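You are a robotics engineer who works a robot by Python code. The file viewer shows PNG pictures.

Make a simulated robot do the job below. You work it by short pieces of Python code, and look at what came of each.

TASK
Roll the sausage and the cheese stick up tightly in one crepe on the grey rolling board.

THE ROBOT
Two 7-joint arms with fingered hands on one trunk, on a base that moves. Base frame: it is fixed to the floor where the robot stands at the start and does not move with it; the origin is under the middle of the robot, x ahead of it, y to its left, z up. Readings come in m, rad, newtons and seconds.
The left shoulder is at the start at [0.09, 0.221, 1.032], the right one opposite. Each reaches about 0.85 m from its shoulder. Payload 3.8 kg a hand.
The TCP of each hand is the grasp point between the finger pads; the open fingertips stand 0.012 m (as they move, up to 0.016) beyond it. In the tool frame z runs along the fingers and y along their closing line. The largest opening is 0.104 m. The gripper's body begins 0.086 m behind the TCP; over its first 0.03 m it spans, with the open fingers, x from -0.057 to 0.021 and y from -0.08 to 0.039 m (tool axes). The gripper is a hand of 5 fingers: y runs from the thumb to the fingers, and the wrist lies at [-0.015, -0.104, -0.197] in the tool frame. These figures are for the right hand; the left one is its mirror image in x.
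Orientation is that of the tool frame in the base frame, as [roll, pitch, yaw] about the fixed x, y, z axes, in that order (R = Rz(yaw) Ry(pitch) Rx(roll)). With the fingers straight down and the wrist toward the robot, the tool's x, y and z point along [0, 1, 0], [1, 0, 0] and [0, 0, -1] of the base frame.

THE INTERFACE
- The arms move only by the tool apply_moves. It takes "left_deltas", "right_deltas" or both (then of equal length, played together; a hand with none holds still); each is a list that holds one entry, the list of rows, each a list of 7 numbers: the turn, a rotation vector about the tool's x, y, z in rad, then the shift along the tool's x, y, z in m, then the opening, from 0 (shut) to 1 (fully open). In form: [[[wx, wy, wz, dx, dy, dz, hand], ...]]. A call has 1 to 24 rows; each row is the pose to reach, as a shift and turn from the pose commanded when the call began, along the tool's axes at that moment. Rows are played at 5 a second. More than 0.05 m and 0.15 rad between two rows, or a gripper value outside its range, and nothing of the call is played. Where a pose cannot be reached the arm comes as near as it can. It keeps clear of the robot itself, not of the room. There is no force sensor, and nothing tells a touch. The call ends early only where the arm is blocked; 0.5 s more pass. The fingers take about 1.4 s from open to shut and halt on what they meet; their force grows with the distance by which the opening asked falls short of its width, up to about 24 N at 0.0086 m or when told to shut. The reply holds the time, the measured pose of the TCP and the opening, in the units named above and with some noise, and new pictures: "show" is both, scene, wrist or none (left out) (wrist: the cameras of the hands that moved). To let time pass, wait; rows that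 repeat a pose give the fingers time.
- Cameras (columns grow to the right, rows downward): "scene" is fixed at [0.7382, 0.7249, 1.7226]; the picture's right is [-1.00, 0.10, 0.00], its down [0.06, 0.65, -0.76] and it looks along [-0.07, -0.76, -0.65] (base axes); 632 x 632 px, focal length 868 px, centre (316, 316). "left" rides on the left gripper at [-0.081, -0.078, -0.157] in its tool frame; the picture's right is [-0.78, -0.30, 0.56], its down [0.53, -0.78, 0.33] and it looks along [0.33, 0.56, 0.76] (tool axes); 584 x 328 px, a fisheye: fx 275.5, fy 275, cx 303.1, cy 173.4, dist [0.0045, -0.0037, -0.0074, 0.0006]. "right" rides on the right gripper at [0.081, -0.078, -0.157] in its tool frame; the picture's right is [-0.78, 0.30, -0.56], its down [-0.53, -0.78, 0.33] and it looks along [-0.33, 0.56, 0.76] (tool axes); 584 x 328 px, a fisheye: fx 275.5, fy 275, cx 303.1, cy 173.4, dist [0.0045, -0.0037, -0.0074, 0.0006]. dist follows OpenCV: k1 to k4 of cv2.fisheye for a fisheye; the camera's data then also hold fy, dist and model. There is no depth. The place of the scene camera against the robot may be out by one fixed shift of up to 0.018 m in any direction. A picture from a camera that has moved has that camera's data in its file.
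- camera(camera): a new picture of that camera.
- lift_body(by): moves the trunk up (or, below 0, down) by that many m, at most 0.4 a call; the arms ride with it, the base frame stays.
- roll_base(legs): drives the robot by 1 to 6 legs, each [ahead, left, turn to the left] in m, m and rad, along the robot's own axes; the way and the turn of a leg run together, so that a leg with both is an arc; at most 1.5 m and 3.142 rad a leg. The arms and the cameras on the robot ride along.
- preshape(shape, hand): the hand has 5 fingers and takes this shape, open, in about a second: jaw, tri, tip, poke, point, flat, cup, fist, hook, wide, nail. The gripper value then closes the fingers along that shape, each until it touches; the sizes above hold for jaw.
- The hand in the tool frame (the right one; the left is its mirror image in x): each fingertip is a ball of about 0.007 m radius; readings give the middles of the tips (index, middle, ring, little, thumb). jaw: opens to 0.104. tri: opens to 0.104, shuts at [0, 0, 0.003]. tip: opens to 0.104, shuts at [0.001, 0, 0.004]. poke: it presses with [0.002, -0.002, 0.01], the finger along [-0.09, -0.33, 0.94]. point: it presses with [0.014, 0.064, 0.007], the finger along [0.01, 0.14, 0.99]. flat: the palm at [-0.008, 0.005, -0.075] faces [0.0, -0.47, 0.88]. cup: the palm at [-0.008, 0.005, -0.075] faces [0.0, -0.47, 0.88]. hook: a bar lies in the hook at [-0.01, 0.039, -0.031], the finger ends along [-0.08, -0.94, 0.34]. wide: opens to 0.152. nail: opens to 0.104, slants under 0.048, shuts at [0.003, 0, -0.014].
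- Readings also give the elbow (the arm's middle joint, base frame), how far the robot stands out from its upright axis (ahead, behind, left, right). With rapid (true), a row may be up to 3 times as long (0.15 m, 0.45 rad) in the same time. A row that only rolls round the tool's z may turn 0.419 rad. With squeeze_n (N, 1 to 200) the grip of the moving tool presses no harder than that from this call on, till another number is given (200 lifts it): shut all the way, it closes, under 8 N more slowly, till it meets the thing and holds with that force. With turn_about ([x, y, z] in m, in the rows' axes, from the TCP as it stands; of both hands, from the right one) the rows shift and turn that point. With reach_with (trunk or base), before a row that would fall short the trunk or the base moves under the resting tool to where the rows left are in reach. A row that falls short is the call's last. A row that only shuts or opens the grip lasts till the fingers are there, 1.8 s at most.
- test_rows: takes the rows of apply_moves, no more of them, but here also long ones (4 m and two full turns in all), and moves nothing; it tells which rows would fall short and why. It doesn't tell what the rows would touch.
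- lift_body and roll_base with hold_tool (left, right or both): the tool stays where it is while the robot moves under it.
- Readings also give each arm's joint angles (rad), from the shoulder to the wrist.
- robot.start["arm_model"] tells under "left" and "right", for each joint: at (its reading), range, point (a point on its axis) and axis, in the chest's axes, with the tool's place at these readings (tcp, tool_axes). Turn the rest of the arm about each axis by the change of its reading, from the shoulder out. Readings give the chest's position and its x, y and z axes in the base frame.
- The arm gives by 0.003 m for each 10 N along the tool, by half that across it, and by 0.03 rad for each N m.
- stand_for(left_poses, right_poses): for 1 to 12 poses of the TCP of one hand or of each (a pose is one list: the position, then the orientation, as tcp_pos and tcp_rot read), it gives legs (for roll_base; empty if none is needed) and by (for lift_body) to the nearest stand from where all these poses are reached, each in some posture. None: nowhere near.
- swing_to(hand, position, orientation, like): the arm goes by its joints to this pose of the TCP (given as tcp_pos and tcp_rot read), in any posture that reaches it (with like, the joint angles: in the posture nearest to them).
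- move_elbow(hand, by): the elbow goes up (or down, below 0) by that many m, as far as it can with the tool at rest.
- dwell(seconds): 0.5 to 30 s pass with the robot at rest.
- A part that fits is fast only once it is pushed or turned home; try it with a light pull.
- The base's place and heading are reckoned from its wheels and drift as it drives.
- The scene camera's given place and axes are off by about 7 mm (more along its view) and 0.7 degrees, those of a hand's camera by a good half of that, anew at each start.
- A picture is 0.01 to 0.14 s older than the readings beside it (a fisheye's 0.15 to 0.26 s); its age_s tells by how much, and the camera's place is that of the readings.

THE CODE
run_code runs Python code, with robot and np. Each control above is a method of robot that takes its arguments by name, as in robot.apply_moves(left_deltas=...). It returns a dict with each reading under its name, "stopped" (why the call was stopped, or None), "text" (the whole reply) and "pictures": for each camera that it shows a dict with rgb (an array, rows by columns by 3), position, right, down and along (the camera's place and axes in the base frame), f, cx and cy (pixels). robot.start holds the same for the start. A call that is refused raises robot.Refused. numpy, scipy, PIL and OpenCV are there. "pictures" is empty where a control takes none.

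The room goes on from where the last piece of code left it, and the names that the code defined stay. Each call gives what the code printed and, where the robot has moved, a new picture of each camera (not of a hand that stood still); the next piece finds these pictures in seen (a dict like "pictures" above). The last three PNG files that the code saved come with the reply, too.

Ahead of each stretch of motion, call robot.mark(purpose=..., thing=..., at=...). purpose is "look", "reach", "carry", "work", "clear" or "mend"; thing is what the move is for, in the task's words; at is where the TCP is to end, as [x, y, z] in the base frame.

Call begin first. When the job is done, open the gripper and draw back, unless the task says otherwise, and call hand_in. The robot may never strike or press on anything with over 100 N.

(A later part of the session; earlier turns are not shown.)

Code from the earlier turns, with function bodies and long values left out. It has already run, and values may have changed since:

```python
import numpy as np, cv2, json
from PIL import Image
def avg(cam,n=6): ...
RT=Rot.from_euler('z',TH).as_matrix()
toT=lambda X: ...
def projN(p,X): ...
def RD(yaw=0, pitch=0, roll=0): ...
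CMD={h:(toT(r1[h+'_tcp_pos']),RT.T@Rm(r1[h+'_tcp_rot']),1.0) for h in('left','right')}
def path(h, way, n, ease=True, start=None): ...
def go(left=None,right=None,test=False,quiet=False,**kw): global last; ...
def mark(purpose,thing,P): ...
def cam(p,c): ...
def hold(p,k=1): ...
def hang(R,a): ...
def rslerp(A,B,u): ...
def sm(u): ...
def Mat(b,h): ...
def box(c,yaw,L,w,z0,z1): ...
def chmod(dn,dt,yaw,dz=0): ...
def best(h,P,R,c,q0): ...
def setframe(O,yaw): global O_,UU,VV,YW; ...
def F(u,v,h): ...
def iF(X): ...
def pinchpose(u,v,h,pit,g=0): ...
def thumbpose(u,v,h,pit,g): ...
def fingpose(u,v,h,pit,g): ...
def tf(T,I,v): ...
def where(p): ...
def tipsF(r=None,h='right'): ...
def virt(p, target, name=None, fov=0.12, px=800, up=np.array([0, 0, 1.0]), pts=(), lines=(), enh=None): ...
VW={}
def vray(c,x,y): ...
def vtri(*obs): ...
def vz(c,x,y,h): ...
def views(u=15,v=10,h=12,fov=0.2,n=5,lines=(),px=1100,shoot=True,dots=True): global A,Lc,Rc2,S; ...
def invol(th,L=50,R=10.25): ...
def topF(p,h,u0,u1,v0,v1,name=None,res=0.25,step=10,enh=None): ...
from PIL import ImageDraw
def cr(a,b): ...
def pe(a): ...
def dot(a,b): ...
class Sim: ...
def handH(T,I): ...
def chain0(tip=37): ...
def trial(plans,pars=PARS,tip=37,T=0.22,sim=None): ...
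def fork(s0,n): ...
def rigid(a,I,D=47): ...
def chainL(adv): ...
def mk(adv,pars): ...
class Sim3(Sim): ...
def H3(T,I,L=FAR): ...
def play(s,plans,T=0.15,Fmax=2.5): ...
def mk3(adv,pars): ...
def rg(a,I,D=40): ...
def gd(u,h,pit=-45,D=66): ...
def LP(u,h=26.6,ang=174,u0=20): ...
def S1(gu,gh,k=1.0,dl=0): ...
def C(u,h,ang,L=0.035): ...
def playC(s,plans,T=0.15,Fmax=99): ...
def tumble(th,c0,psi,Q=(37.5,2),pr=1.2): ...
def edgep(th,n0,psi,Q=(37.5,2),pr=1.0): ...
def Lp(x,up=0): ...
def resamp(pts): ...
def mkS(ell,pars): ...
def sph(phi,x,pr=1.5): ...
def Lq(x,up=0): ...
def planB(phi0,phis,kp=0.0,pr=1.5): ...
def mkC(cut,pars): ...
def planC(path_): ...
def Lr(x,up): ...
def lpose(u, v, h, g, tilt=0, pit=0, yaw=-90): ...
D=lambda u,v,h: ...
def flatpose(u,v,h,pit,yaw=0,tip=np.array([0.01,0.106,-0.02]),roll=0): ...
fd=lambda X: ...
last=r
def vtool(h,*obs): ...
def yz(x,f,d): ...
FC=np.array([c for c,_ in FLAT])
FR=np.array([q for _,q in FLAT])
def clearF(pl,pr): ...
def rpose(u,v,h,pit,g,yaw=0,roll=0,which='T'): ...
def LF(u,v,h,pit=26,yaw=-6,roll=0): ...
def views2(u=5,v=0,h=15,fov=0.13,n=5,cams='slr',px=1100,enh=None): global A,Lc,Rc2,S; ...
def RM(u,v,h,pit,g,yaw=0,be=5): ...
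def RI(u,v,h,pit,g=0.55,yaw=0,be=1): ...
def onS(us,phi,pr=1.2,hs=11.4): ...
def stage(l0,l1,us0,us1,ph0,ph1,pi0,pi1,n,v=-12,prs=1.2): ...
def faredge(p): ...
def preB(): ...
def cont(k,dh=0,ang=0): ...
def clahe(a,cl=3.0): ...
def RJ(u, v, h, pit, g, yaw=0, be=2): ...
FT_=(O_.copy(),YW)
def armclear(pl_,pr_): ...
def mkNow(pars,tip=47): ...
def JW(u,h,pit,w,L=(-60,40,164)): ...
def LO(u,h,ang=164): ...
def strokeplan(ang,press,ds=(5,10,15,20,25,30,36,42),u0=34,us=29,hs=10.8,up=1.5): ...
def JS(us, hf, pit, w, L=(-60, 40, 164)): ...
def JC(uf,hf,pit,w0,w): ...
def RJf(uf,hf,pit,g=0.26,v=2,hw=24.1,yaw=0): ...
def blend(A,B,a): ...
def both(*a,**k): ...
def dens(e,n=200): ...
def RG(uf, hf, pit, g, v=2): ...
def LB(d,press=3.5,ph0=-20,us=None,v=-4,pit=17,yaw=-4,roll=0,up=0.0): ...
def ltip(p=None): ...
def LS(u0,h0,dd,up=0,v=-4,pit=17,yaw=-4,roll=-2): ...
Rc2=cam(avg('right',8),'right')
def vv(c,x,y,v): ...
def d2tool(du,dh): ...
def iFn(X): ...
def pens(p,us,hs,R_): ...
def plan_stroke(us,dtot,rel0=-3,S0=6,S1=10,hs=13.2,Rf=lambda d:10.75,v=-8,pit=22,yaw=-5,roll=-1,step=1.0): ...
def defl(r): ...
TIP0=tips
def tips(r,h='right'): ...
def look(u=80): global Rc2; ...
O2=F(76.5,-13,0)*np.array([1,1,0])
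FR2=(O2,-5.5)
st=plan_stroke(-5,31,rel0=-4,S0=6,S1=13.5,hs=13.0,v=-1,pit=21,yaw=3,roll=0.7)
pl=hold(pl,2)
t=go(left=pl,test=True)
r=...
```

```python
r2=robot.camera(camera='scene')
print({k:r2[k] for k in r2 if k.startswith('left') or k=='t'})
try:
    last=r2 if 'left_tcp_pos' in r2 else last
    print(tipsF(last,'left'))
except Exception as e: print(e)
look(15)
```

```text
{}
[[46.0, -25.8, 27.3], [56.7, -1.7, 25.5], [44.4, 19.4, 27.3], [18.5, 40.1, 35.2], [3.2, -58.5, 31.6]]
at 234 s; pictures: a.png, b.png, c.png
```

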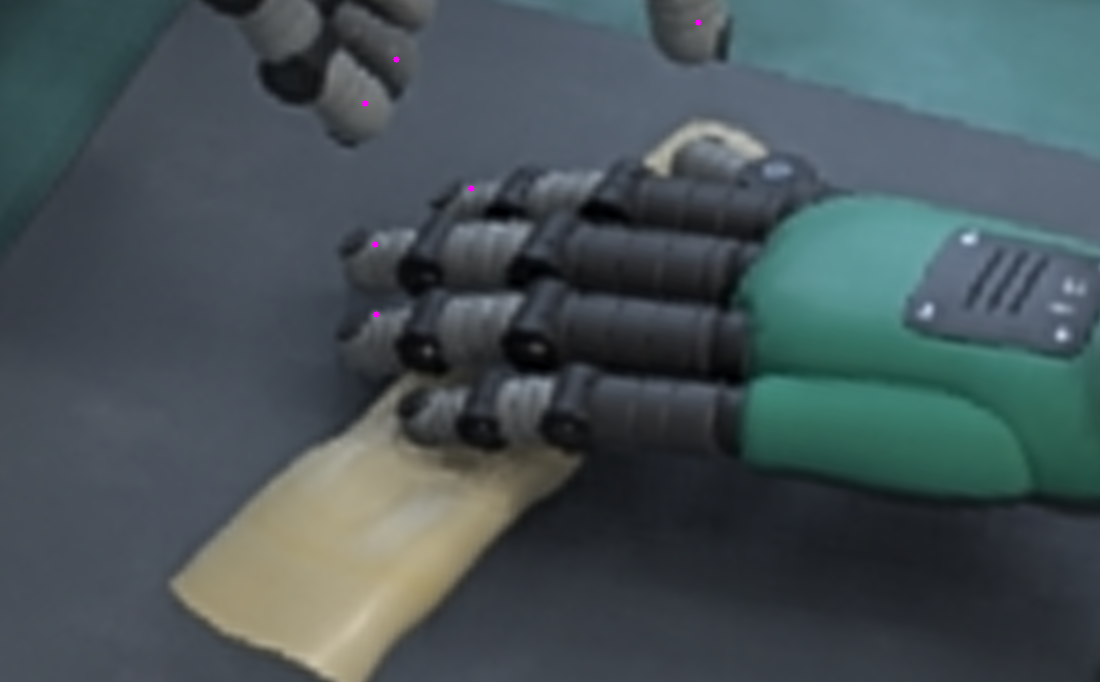

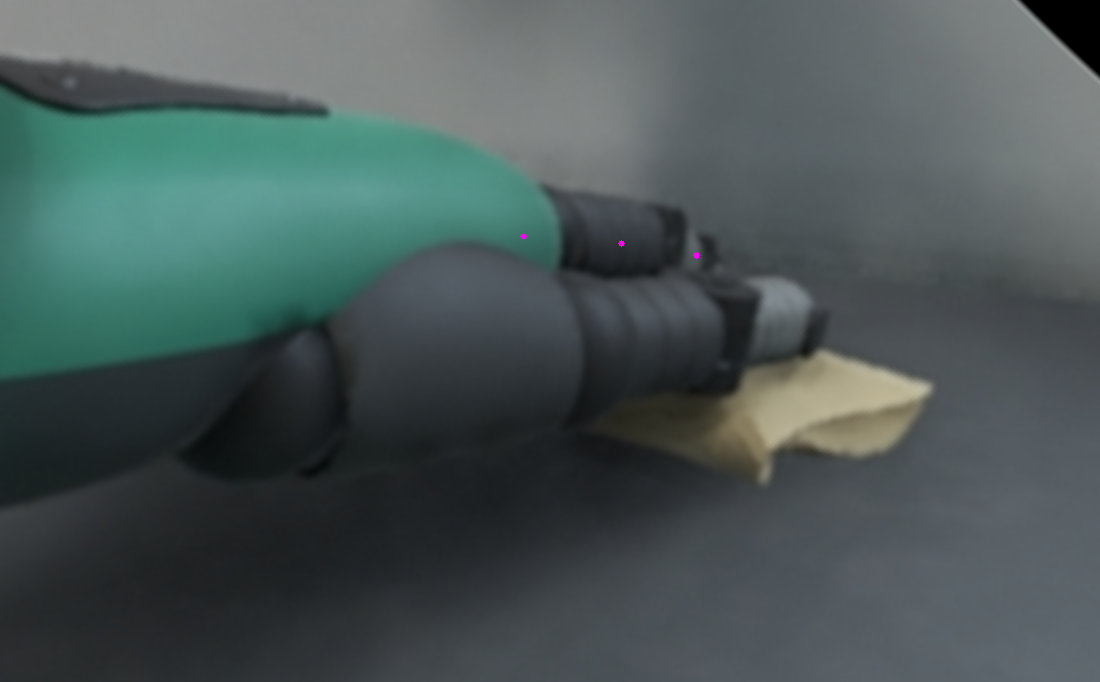

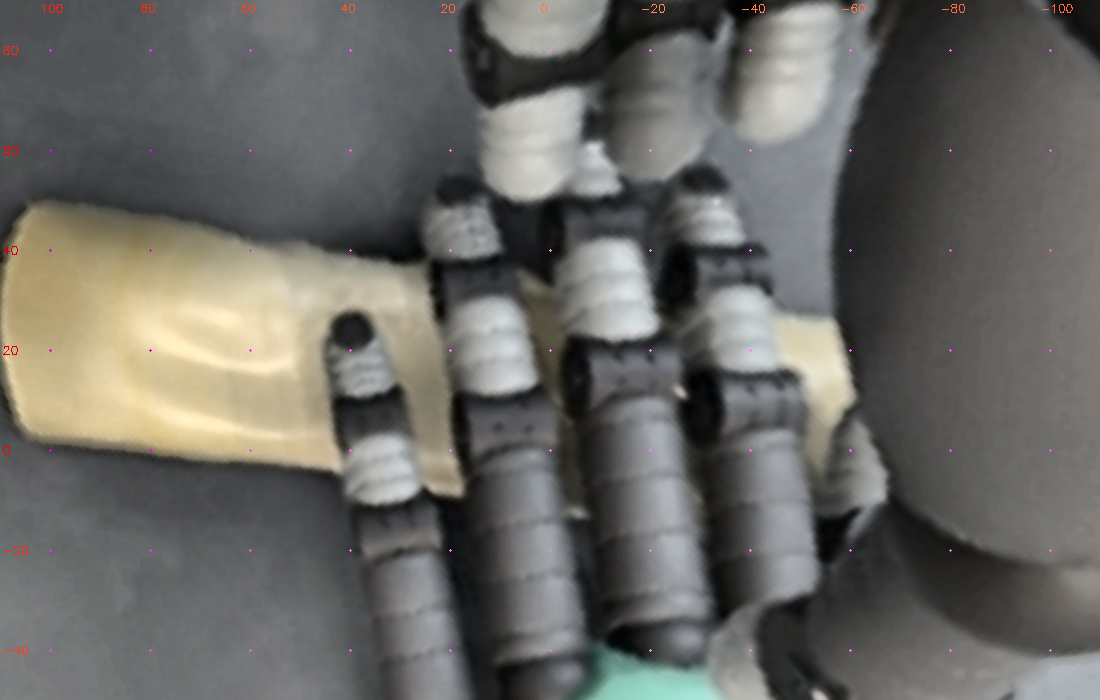

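```python
pl=path('left',[LF(54,-1,30,21,3,0.7),LF(46,0,48,20,3,0.5),LF(0,6,62,19,3,0),LF(-55,14,66,18,3,0)],11)
pl=hold(pl,2)
print([clearF(a,CMD['right'])[0] for a in pl])
t=go(left=pl,test=True)
if 'every row is in reach' in t['text']:
    mark('clear','crepe roll (lift the left hand off)',pl[-1][0])
    r=go(left=pl)
    print(tipsF(r,'left'),ltip())
    look(15)
```

```text
[0.0526, 0.0437, 0.0332, 0.0284, 0.0306, 0.0396, 0.0433, 0.0463, 0.0497, 0.0527, 0.0552, 0.0552, 0.0552]
every row is in reach
left fingertips at the last pose, as now bent (base frame): [[0.807, -0.2, 0.899], [0.823, -0.182, 0.898], [0.82, -0.157, 0.898], [0.804, -0.13, 0.905], [0.756, -0.216, 0.909]]
left TCP [0.7478 0.0178 0.847 ] err mm [ 1.4 -1.1  2. ] rot err [-0.002 -0.004  0.007] gap 0.0962 q [1.07, -0.01, -1.538, 1.625, 0.014, -1.396, 1.37] elbow [0.49 0.35 1.  ]
   tips [[-0.0114, 0.0956, -0.0244], [0.0101, 0.1067, -0.0194], [0.0331, 0.0977, -0.0245], [0.0546, 0.0756, -0.0356], [-0.0423, 0.0574, -0.0466]]
t 236.5 stopped None chest [0.2874, 0.0308, 1.1706]
real s 12.1
[[-64.4, -8.4, 70.4], [-53.5, 13.7, 69.1], [-65.0, 36.1, 71.1], [-90.7, 56.1, 74.7], [-105.7, -41.8, 79.6]] [-55.  14.  66.]
at 237 s; pictures: scene, left, a.png, b.png, c.png
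```

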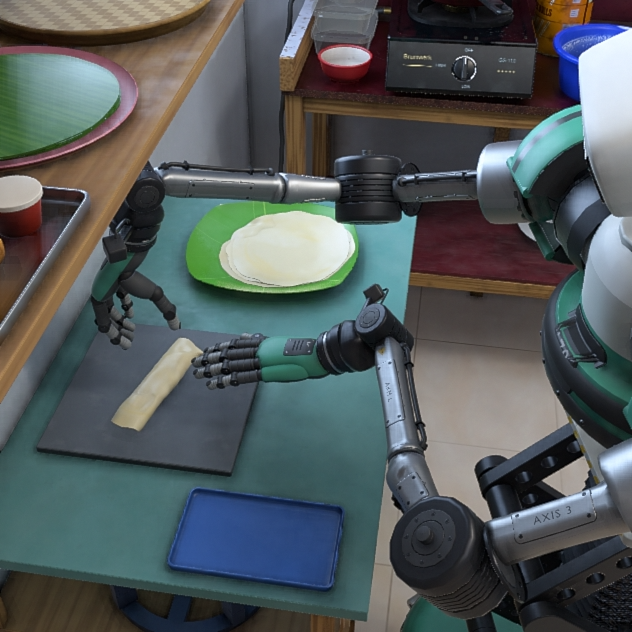

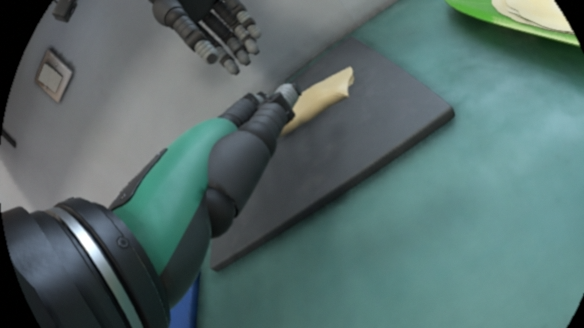

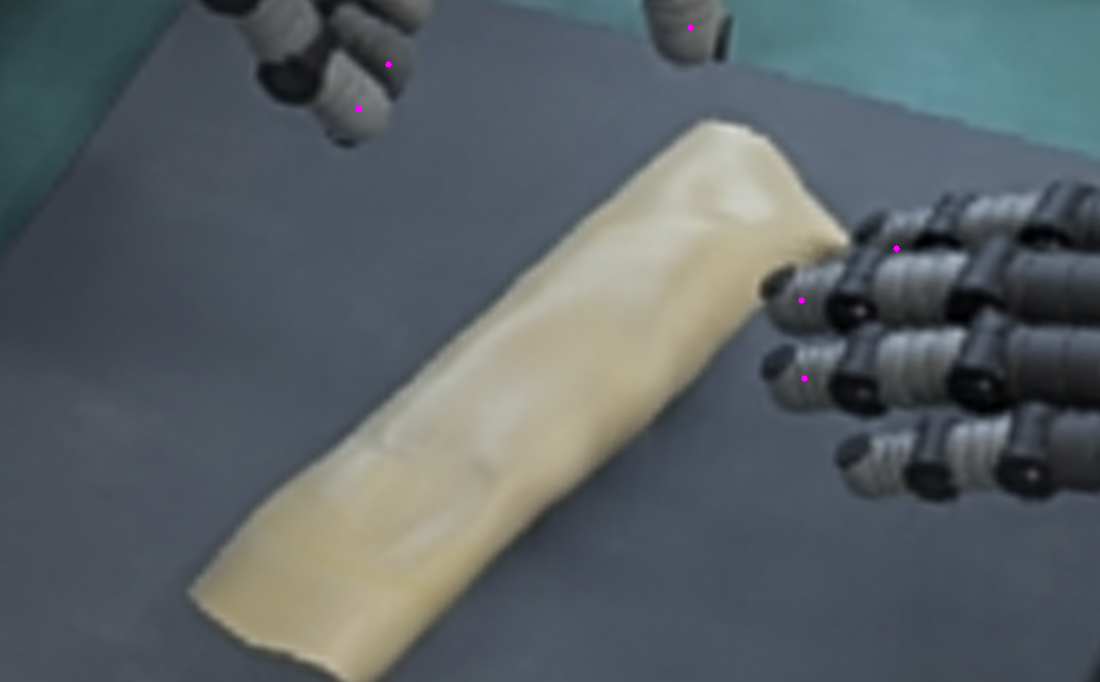

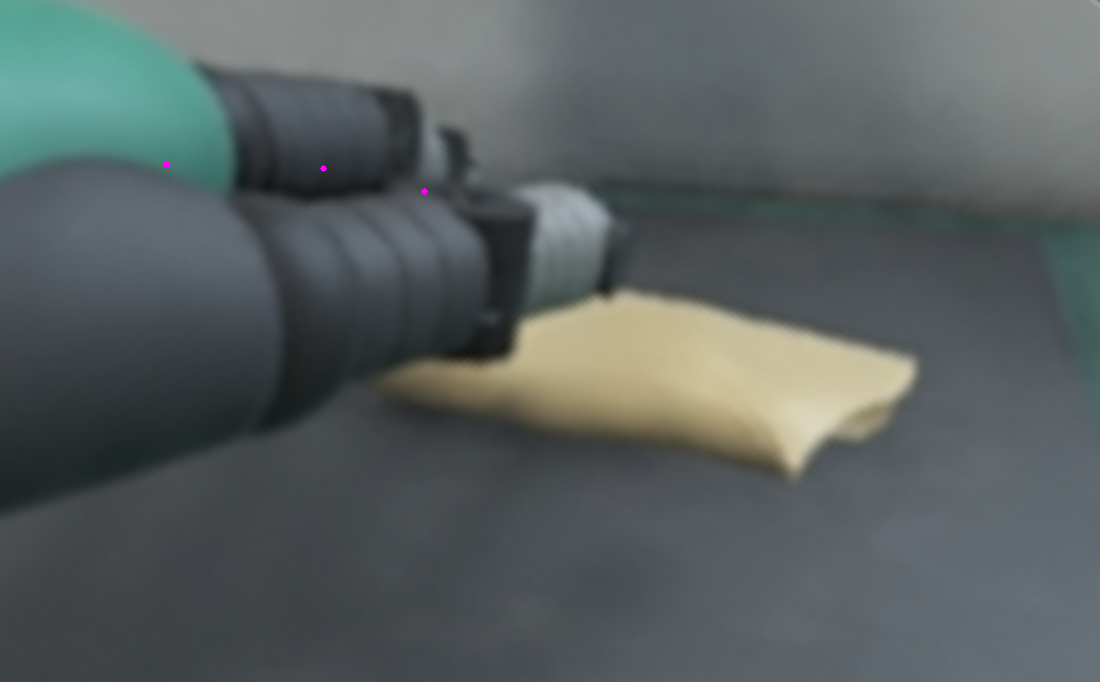

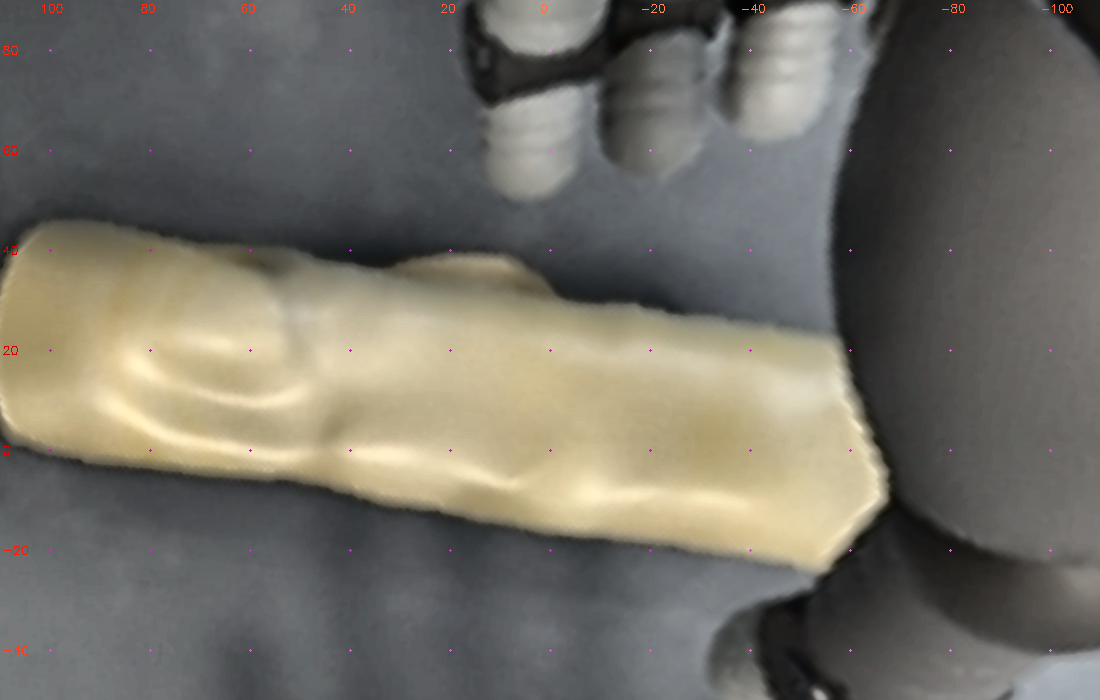

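```python
A={k:avg(k,12) for k in ('scene','right','left')}
S=cam(A['scene'],'scene');Rc2=cam(A['right'],'right');Lc=cam(A['left'],'left')
setframe(*FR2); O3=F(8,0,0)*np.array([1,1,0]); FR3=(O3,-5.5-7.5); setframe(*FR3); print(O3)
def tangents(p,v,rad=45):
    C_=iFn(toT(np.array(p['position']))[None])[0]; d=np.array([C_[0],C_[2]-12]); d/=np.linalg.norm(d); n=np.array([d[1],-d[0]])
    s_=np.arange(-rad,rad,0.1); X=np.array([F(a*n[0],v,12+a*n[1]) for a in s_])@RT.T
    x,y=projN(p,X); c=cv2.remap(np.ascontiguousarray(p['rgb']).astype(np.float32),x.astype(np.float32)[None],y.astype(np.float32)[None],cv2.INTER_LINEAR)[0]
    m=c[:,0]-c[:,2]; i0=len(s_)//2; out=[]
    for sg in(-1,1):
        i=i0
        while 0<i<len(s_)-1 and m[i]>12: i+=sg
        # refine on red channel half level
        a=c[np.clip(i-sg*35,0,len(s_)-1),0]; b=c[np.clip(i+sg*25,0,len(s_)-1),0]; j=np.clip(i-sg*35,0,len(s_)-1)
        while 0<j<len(s_)-1 and c[j,0]>(a+b)/2: j+=sg
        out.append(np.array([s_[j]*n[0],12+s_[j]*n[1]]))
    return np.array([C_[0],C_[2]]),out
im=Image.new('RGB',(1400,720),'white');dr=ImageDraw.Draw(im)
for k,v in enumerate((-45,-30,-15,5,25,45,70,95)):
    ox,oy=175+350*(k%4),260+340*(k//4); f=lambda q:(ox+q[0]*5,oy-q[1]*5)
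    t_=Image.new('RGB',(350,340),'white');d_=ImageDraw.Draw(t_);f=lambda q:(175+q[0]*5,260-q[1]*5)
    for g_ in range(-30,31,10): d_.line([f((g_,0)),f((g_,45))],fill=(225,225,225)); d_.line([f((-35,g_+10)),f((35,g_+10))],fill=(225,225,225))
    d_.line([f((-35,0)),f((35,0))],fill='black'); ws=[]
    for p_,col in((S,'red'),(Rc2,'blue'),(Lc,'green')):
        C_,E=tangents(p_,v); ws.append((round(np.degrees(np.arctan2(C_[1]-12,C_[0]))),round(float(np.linalg.norm(E[0]-E[1])),1)))
        for e in E: w=(e-C_)/np.linalg.norm(e-C_); d_.line([f(e-w*60),f(e+w*60)],fill=col)
    d_.text((5,5),'v=%d'%v,fill='black'); im.paste(t_,(350*(k%4),340*(k//4))); print(v,ws)
im.save('a.png')
Image.fromarray(clahe(topF(S,12,-50,50,-115,135,None,res=0.2,step=10).astype(np.uint8),2)).save('b.png')
Image.fromarray(clahe(topF(Rc2,12,-50,50,-115,135,None,res=0.2,step=10).astype(np.uint8),2)).save('c.png')
```

```text
[0.9033 0.005  0.    ]
-45 [(121, 28.9), (94, 43.9), (154, 27.1)]
-30 [(121, 32.5), (94, 43.9), (154, 28.6)]
-15 [(121, 40.5), (94, 44.3), (154, 28.0)]
5 [(121, 39.8), (94, 44.5), (154, 5.9)]
25 [(121, 35.3), (94, 49.4), (154, 3.9)]
45 [(121, 35.2), (94, 42.2), (154, 4.4)]
70 [(121, 40.8), (94, 43.3), (154, 3.9)]
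95 [(121, 40.4), (94, 44.4), (154, 4.1)]
at 237 s; pictures: a.png, b.png, c.png
```

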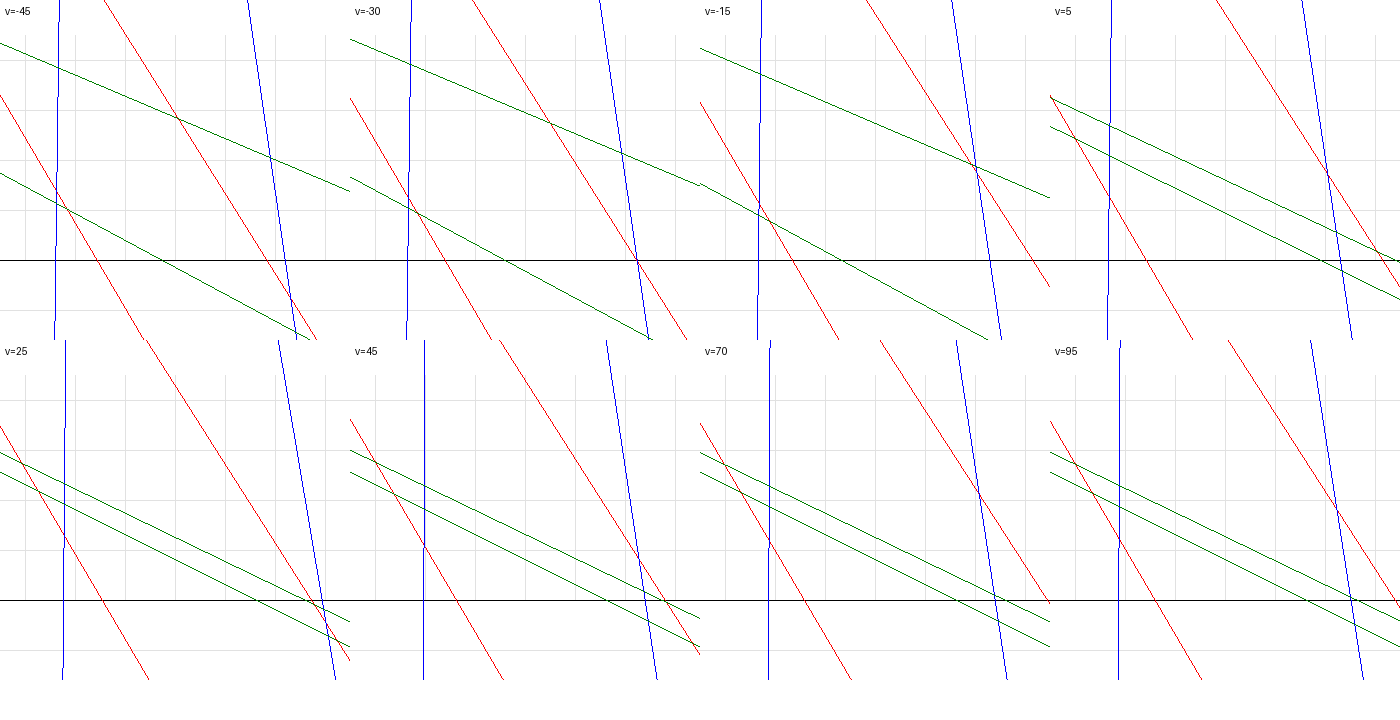

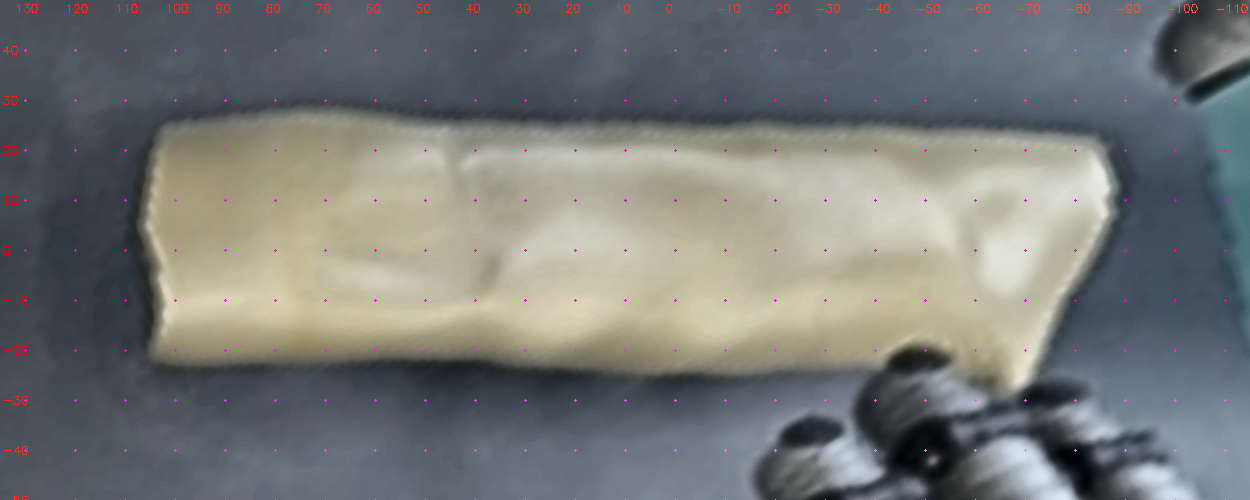

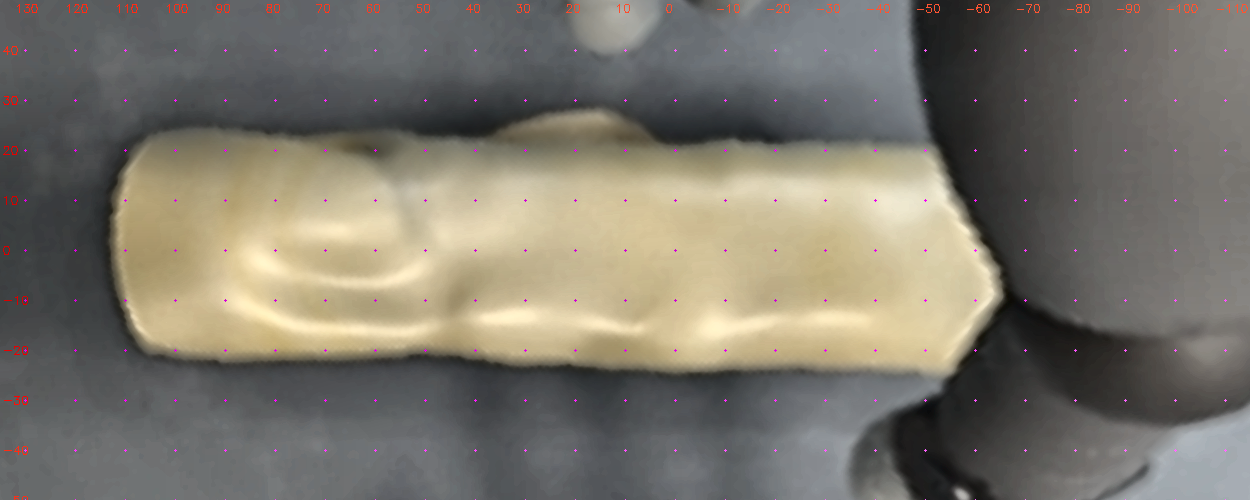

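```python
setframe(*FR3); print(ltip())
st=plan_stroke(9,22,rel0=-5,S0=5,S1=10,hs=13.0,Rf=lambda d:12.5,v=10,pit=21,yaw=4,roll=0.5)
for s_ in st[::4]+[st[-1]]:
    Q=iFn(s_[3][0]+FC@s_[3][1].T)
    print(s_[0],round(s_[1],1),round(s_[2],1),s_[4],s_[5],[(round(Q[i,0]-9-s_[0]),round(Q[i,1]),round(Q[i,2]-FR[i]*1000)) for i in (36,37)],'little',iFn(s_[3][0]+TIP0['l'][None]@s_[3][1].T).round(1))
ue,he=st[-1][1],st[-1][2]
pl=path('left',[LF(-12,9.5,48,20.5,5,0.4),LF(2.5,10,36,21,4,0.5),st[0][3]],8)+[st[d][3] for d in (1,3,6,10,14,17,20,22)]
pl=hold(pl,1)
pl=pl+path('left',[LF(ue,10,he+12,21,4,0.5),LF(ue-10,10,52,20,4,0.5),LF(-45,12,68,19,6,0)],9,start=pl[-1])
pl=hold(pl,1)
print(len(pl),[clearF(a,CMD['right'])[0] for a in pl]); print([tuple(map(float,ltip(a)[[0,2]])) for a in pl])
t=go(left=pl[:17],test=True)
```

```text
[-64.3   5.7  66. ]
0.0 4 26.2 [-1.8  5.  -3.5] -22 [(-58, -45, 25), (-74, -43, 26)] little [[-34.6  51.9  28.6]]
4.0 12.2 26.2 [ 0.8  5.9 -1. ] -8 [(-54, -45, 25), (-70, -43, 26)] little [[-26.4  51.9  28.7]]
8.0 20.6 26.6 [2.4 5.2 0.7] 1 [(-49, -45, 26), (-66, -43, 26)] little [[-18.   51.9  29.1]]
12.0 29.0 26.2 [3.8 4.  2.2] 6 [(-45, -45, 25), (-61, -43, 26)] little [[-9.6 51.9 28.7]]
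16.0 37.3 25.6 [4.2 2.9 2.9] 13 [(-41, -45, 25), (-57, -43, 25)] little [[-1.3 51.9 28.1]]
20.0 45.5 24.2 [4.2 2.5 3.3] 23 [(-36, -45, 23), (-53, -43, 24)] little [[ 6.9 51.9 26.6]]
22.0 49.6 23.3 [4.2 2.5 3.3] 24 [(-34, -45, 22), (-51, -43, 23)] little [[10.9 51.9 25.8]]
27 [0.0537, 0.0524, 0.0522, 0.0536, 0.0517, 0.0512, 0.0563, 0.0615, 0.0606, 0.0589, 0.0562, 0.0537, 0.0516, 0.0505, 0.0499, 0.0496, 0.0496, 0.0428, 0.0325, 0.0245, 0.0229, 0.0269, 0.0347, 0.0398, 0.0439, 0.0469, 0.0469]
[(-58.2, 65.2), (-48.5, 63.2), (-36.4, 59.4), (-23.7, 54.0), (-11.7, 47.8), (-0.5, 40.4), (3.3, 32.5), (4.0, 26.2), (6.0, 26.1), (10.1, 26.1), (16.4, 26.4), (24.8, 26.6), (33.2, 26.0), (39.4, 25.3), (45.5, 24.2), (49.6, 23.3), (49.6, 23.3), (49.6, 30.5), (48.3, 41.2), (39.5, 52.1), (27.4, 57.8), (12.2, 62.5), (-4.8, 65.8), (-21.6, 67.5), (-35.8, 68.0), (-45.0, 68.0), (-45.0, 68.0)]
every row is in reach
left fingertips at the last pose, as now bent (base frame): [[0.909, -0.246, 0.856], [0.927, -0.23, 0.855], [0.928, -0.205, 0.856], [0.913, -0.175, 0.86], [0.856, -0.256, 0.863]]
at 237 s; pictures: scene
```

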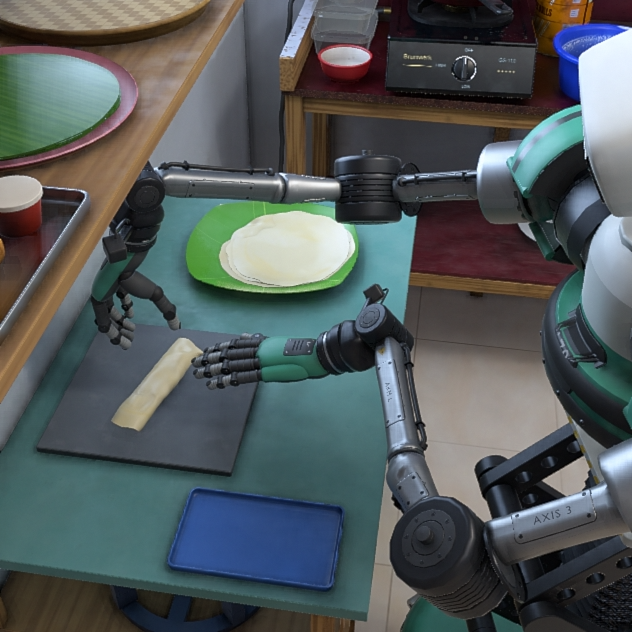

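```python
mark('work','crepe roll (roll the seam underneath)',pl[16][0])
r=go(left=pl[:16]); print(tipsF(r,'left'))
mark('clear','crepe roll (lift the left hand off)',pl[-1][0])
r=go(left=pl[17:])
look(20)
```

```text
left TCP [0.8639 0.0081 0.8004] err mm [ 2.8 -0.3  3.1] rot err [-0.002 -0.01   0.012] gap 0.0001 q [1.122, -0.183, -1.541, 1.044, 0.024, -0.89, 1.307] elbow [0.51 0.3  1.01]
   tips [[-0.0114, 0.0956, -0.0244], [0.0108, 0.1061, -0.0192], [0.033, 0.098, -0.024], [0.0546, 0.0756, -0.0356], [-0.0423, 0.0574, -0.0466]]
t 240.3 stopped None chest [0.2886, 0.0319, 1.1702]
real s 19.6
[[41.5, -11.1, 28.5], [51.3, 12.0, 27.7], [40.3, 33.3, 29.3], [13.5, 52.8, 32.0], [0.5, -45.5, 34.8]]
left TCP [0.7688 0.0268 0.8475] err mm [ 1.5 -1.3  2.2] rot err [-0.007 -0.001  0.005] gap 0.096 q [1.114, 0.049, -1.539, 1.618, 0.059, -1.257, 1.33] elbow [0.5  0.37 1.01]
   tips [[-0.012, 0.0963, -0.0251], [0.0107, 0.1065, -0.0206], [0.0314, 0.0939, -0.0199], [0.0546, 0.0756, -0.0356], [-0.0423, 0.0574, -0.0466]]
t 242.8 stopped None chest [0.2881, 0.0317, 1.1708]
real s 12.3
at 243 s; pictures: scene, left, a.png, b.png, c.png
```

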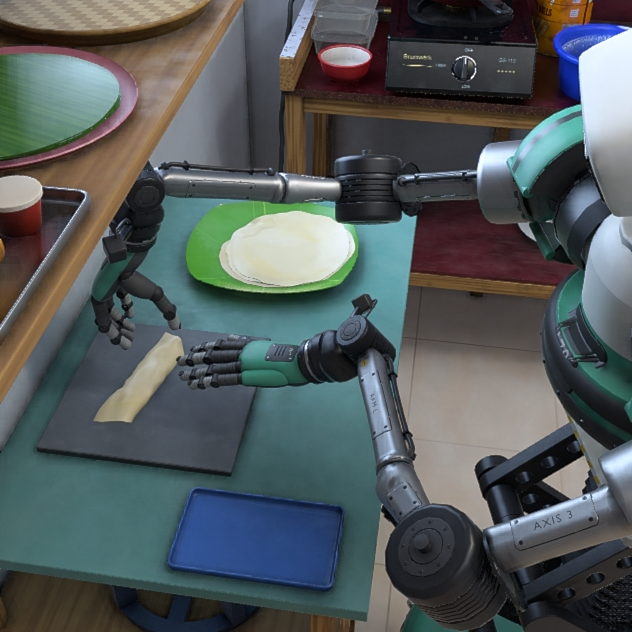

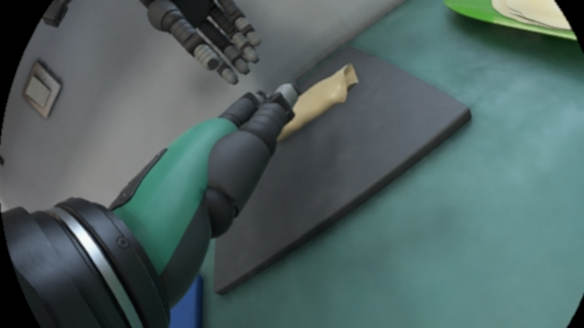

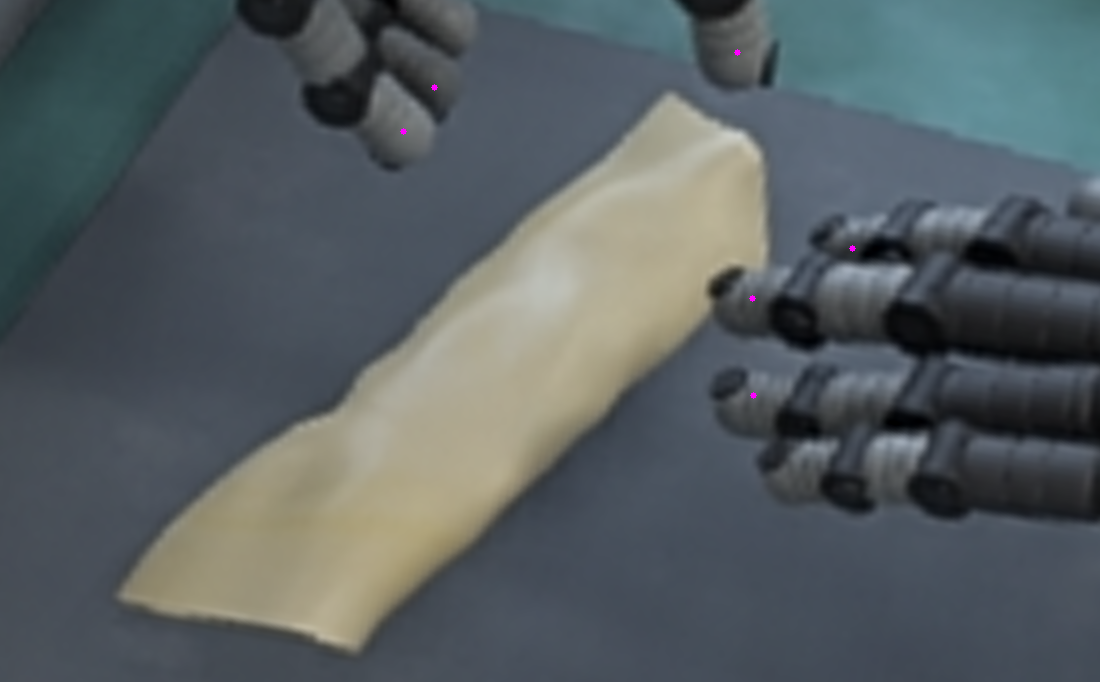

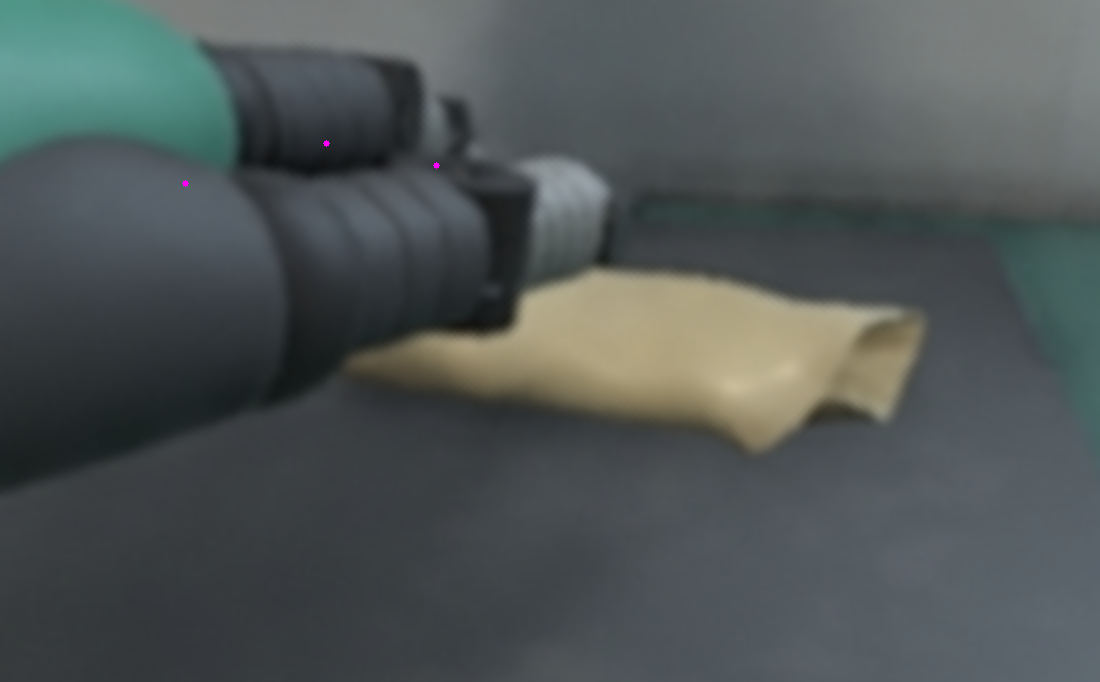

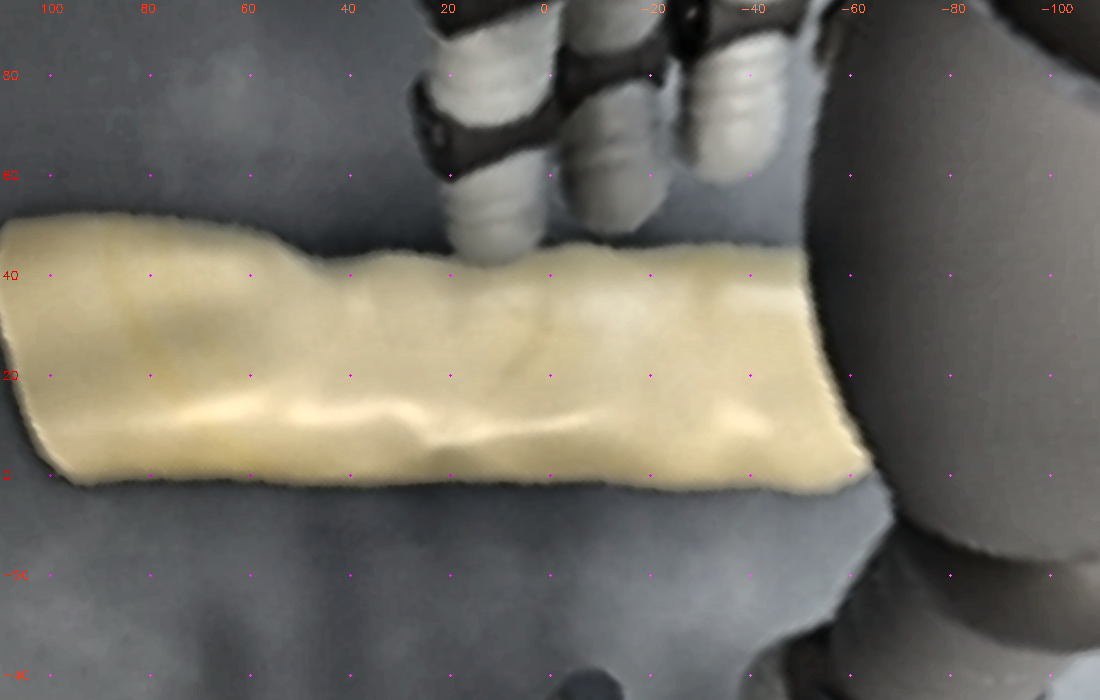

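```python
A={k:avg(k,12) for k in ('scene','right','left')}
S=cam(A['scene'],'scene');Rc2=cam(A['right'],'right');Lc=cam(A['left'],'left')
O4=F(22,0,0)*np.array([1,1,0]); FR4=(O4,-13); setframe(*FR4); print(O4)
for v in (-45,-30,-15,5,25,45,70,95):
    ws=[]
    for p_ in (S,Rc2,Lc):
        C_,E=tangents(p_,v); ws.append((round(np.degrees(np.arctan2(C_[1]-12,C_[0]))),round(float(np.linalg.norm(E[0]-E[1])),1)))
    print(v,ws)
Image.fromarray(clahe(topF(S,12,-50,50,-115,135,None,res=0.2,step=10).astype(np.uint8),3)).save('a.png')
Image.fromarray(clahe(topF(Rc2,12,-50,50,-115,135,None,res=0.2,step=10).astype(np.uint8),3)).save('b.png')
a,VW['l']=virt(Lc,F(0,-50,12),None,fov=0.12,px=1100); Image.fromarray(clahe(a.astype(np.uint8))).save('c.png')
```

```text
[0.9247 0.     0.    ]
-45 [(123, 40.3), (99, 45.0), (155, 30.3)]
-30 [(123, 42.7), (99, 45.8), (155, 30.7)]
-15 [(123, 19.4), (99, 44.2), (155, 30.4)]
5 [(123, 41.6), (99, 43.8), (155, 16.0)]
25 [(123, 39.9), (99, 42.8), (155, 5.9)]
45 [(123, 40.0), (99, 42.1), (155, 4.1)]
70 [(123, 43.4), (99, 47.6), (155, 4.3)]
95 [(123, 32.2), (99, 50.1), (155, 3.9)]
at 243 s; pictures: a.png, b.png, c.png
```

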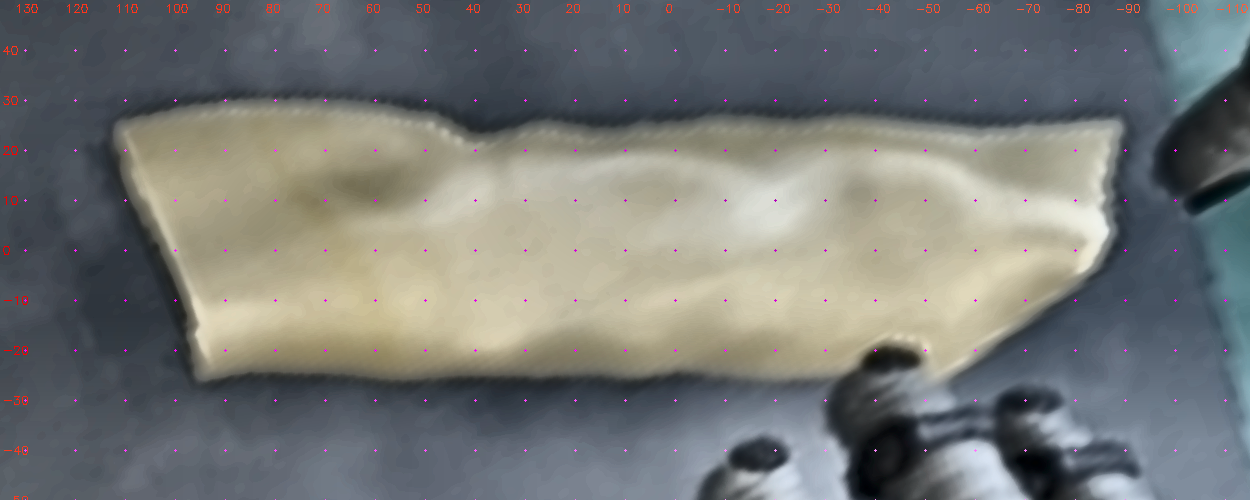

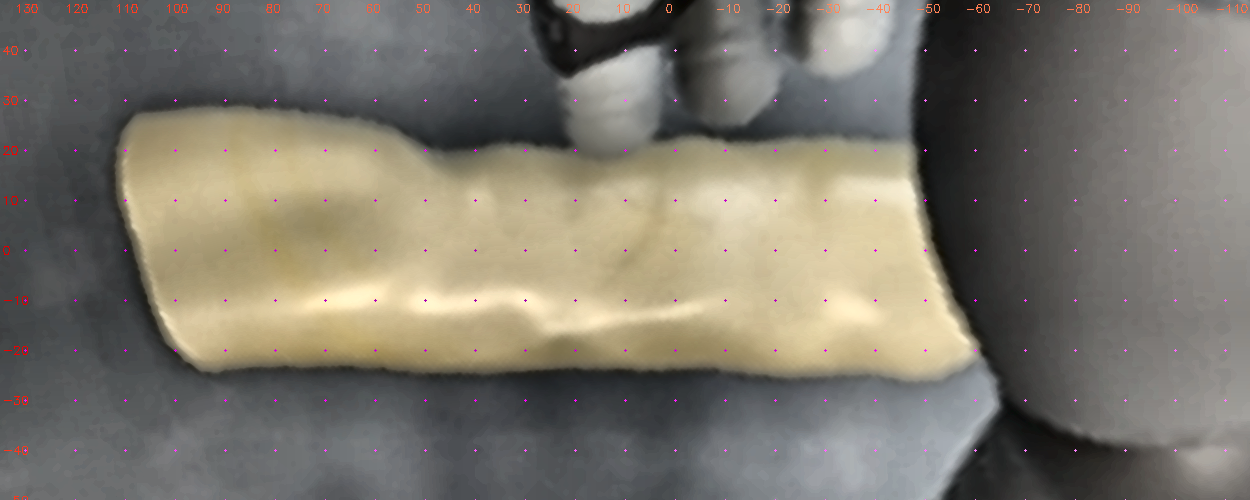

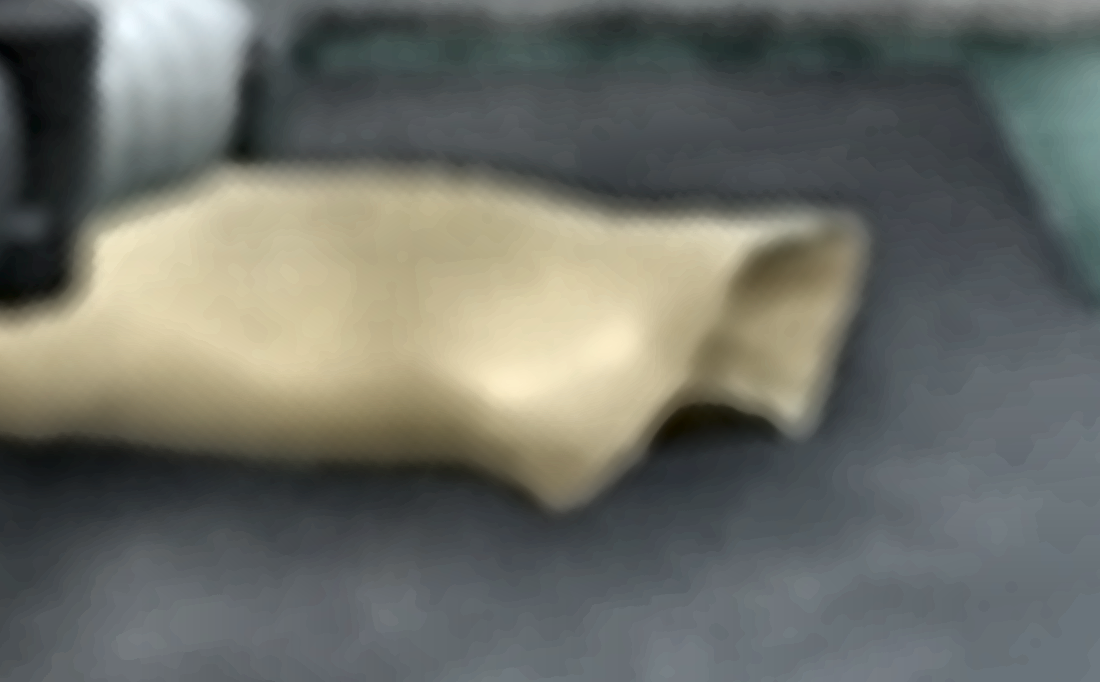

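```python
PRt=(np.array([0.77,-0.12,1.0]),RD(8,5),1.0); PLt=(np.array([0.66,0.15,0.96]),RD(-5,12),1.0)
pr=hold(path('right',[PRt],10),1); pl=hold(path('left',[PLt],10),1)
print([clearF(a,b)[0] for a,b in zip(pl,pr)], armclear(pl[-1],pr[-1]))
t=go(left=pl,right=pr,test=True)
if 'every row is in reach' in t['text'] and min(clearF(a,b)[0] for a,b in zip(pl,pr))>0.025:
    mark('clear','crepe roll (draw both hands back)',PRt[0])
    r=go(left=pl,right=pr)
    S1=cam(avg('scene',6),'scene')
    robot.dwell(seconds=3)
    S2=cam(avg('scene',6),'scene')
    a=topF(S1,12,-60,60,-130,150,None,res=0.25,step=20); b=topF(S2,12,-60,60,-130,150,None,res=0.25,step=20)
    Image.fromarray(np.vstack([a,b]).astype(np.uint8)).save('a.png'); print('mean change',np.abs(a.astype(float)-b).mean())
    s0=robot.start['pictures']['scene']['rgb']
    Image.fromarray(np.hstack([np.asarray(s0),S2['rgb']]).astype(np.uint8)).save('b.png')
```

```text
[0.0454, 0.0438, 0.054, 0.0662, 0.0909, 0.1221, 0.1355, 0.1305, 0.1311, 0.1335, 0.1335] (0.133, (np.int64(63), np.int64(32)), array([0.49, 0.5 , 1.18]), array([ 0.42, -0.39,  1.2 ]))
every row is in reach
left fingertips at the last pose, as now bent (base frame): [[0.757, -0.057, 1.005], [0.775, -0.039, 1.002], [0.77, -0.015, 0.999], [0.758, 0.014, 1.011], [0.708, -0.071, 1.019]]
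right fingertips at the last pose, as now bent (base frame): [[0.756, -0.304, 0.999], [0.755, -0.321, 0.999], [0.754, -0.337, 1.002], [0.749, -0.351, 1.014], [0.679, -0.301, 0.994]]
left TCP [0.6606 0.149  0.9612] err mm [ 0.6 -1.   1.2] rot err [-0.008 -0.003  0.006] gap 0.096 q [1.19, 0.468, -1.312, 2.314, 0.4, -1.639, 1.236] elbow [0.46 0.49 1.04]
   tips [[-0.012, 0.0963, -0.0251], [0.0107, 0.1065, -0.0206], [0.0321, 0.0954, -0.0202], [0.0546, 0.0756, -0.0356], [-0.0423, 0.0574, -0.0466]]
right TCP [ 0.7717 -0.1199  1.0002] err mm [1.7 0.1 0.2] rot err [-0.004  0.    -0.003] gap 0.0972 q [0.628, 1.887, -0.527, 2.361, 1.154, -0.888, 1.007] elbow [ 0.42 -0.38  1.25]
   tips [[0.0061, 0.0589, 0.003], [-0.0105, 0.0596, 0.0041], [-0.0278, 0.0602, -0.0003], [-0.0433, 0.0566, -0.0191], [0.0008, -0.059, 0.0004]]
t 245.6 stopped None chest [0.288, 0.0317, 1.1708]
real s 5.2
mean change 0.428609871031746
at 255 s; pictures: scene, right, left, a.png, b.png
```

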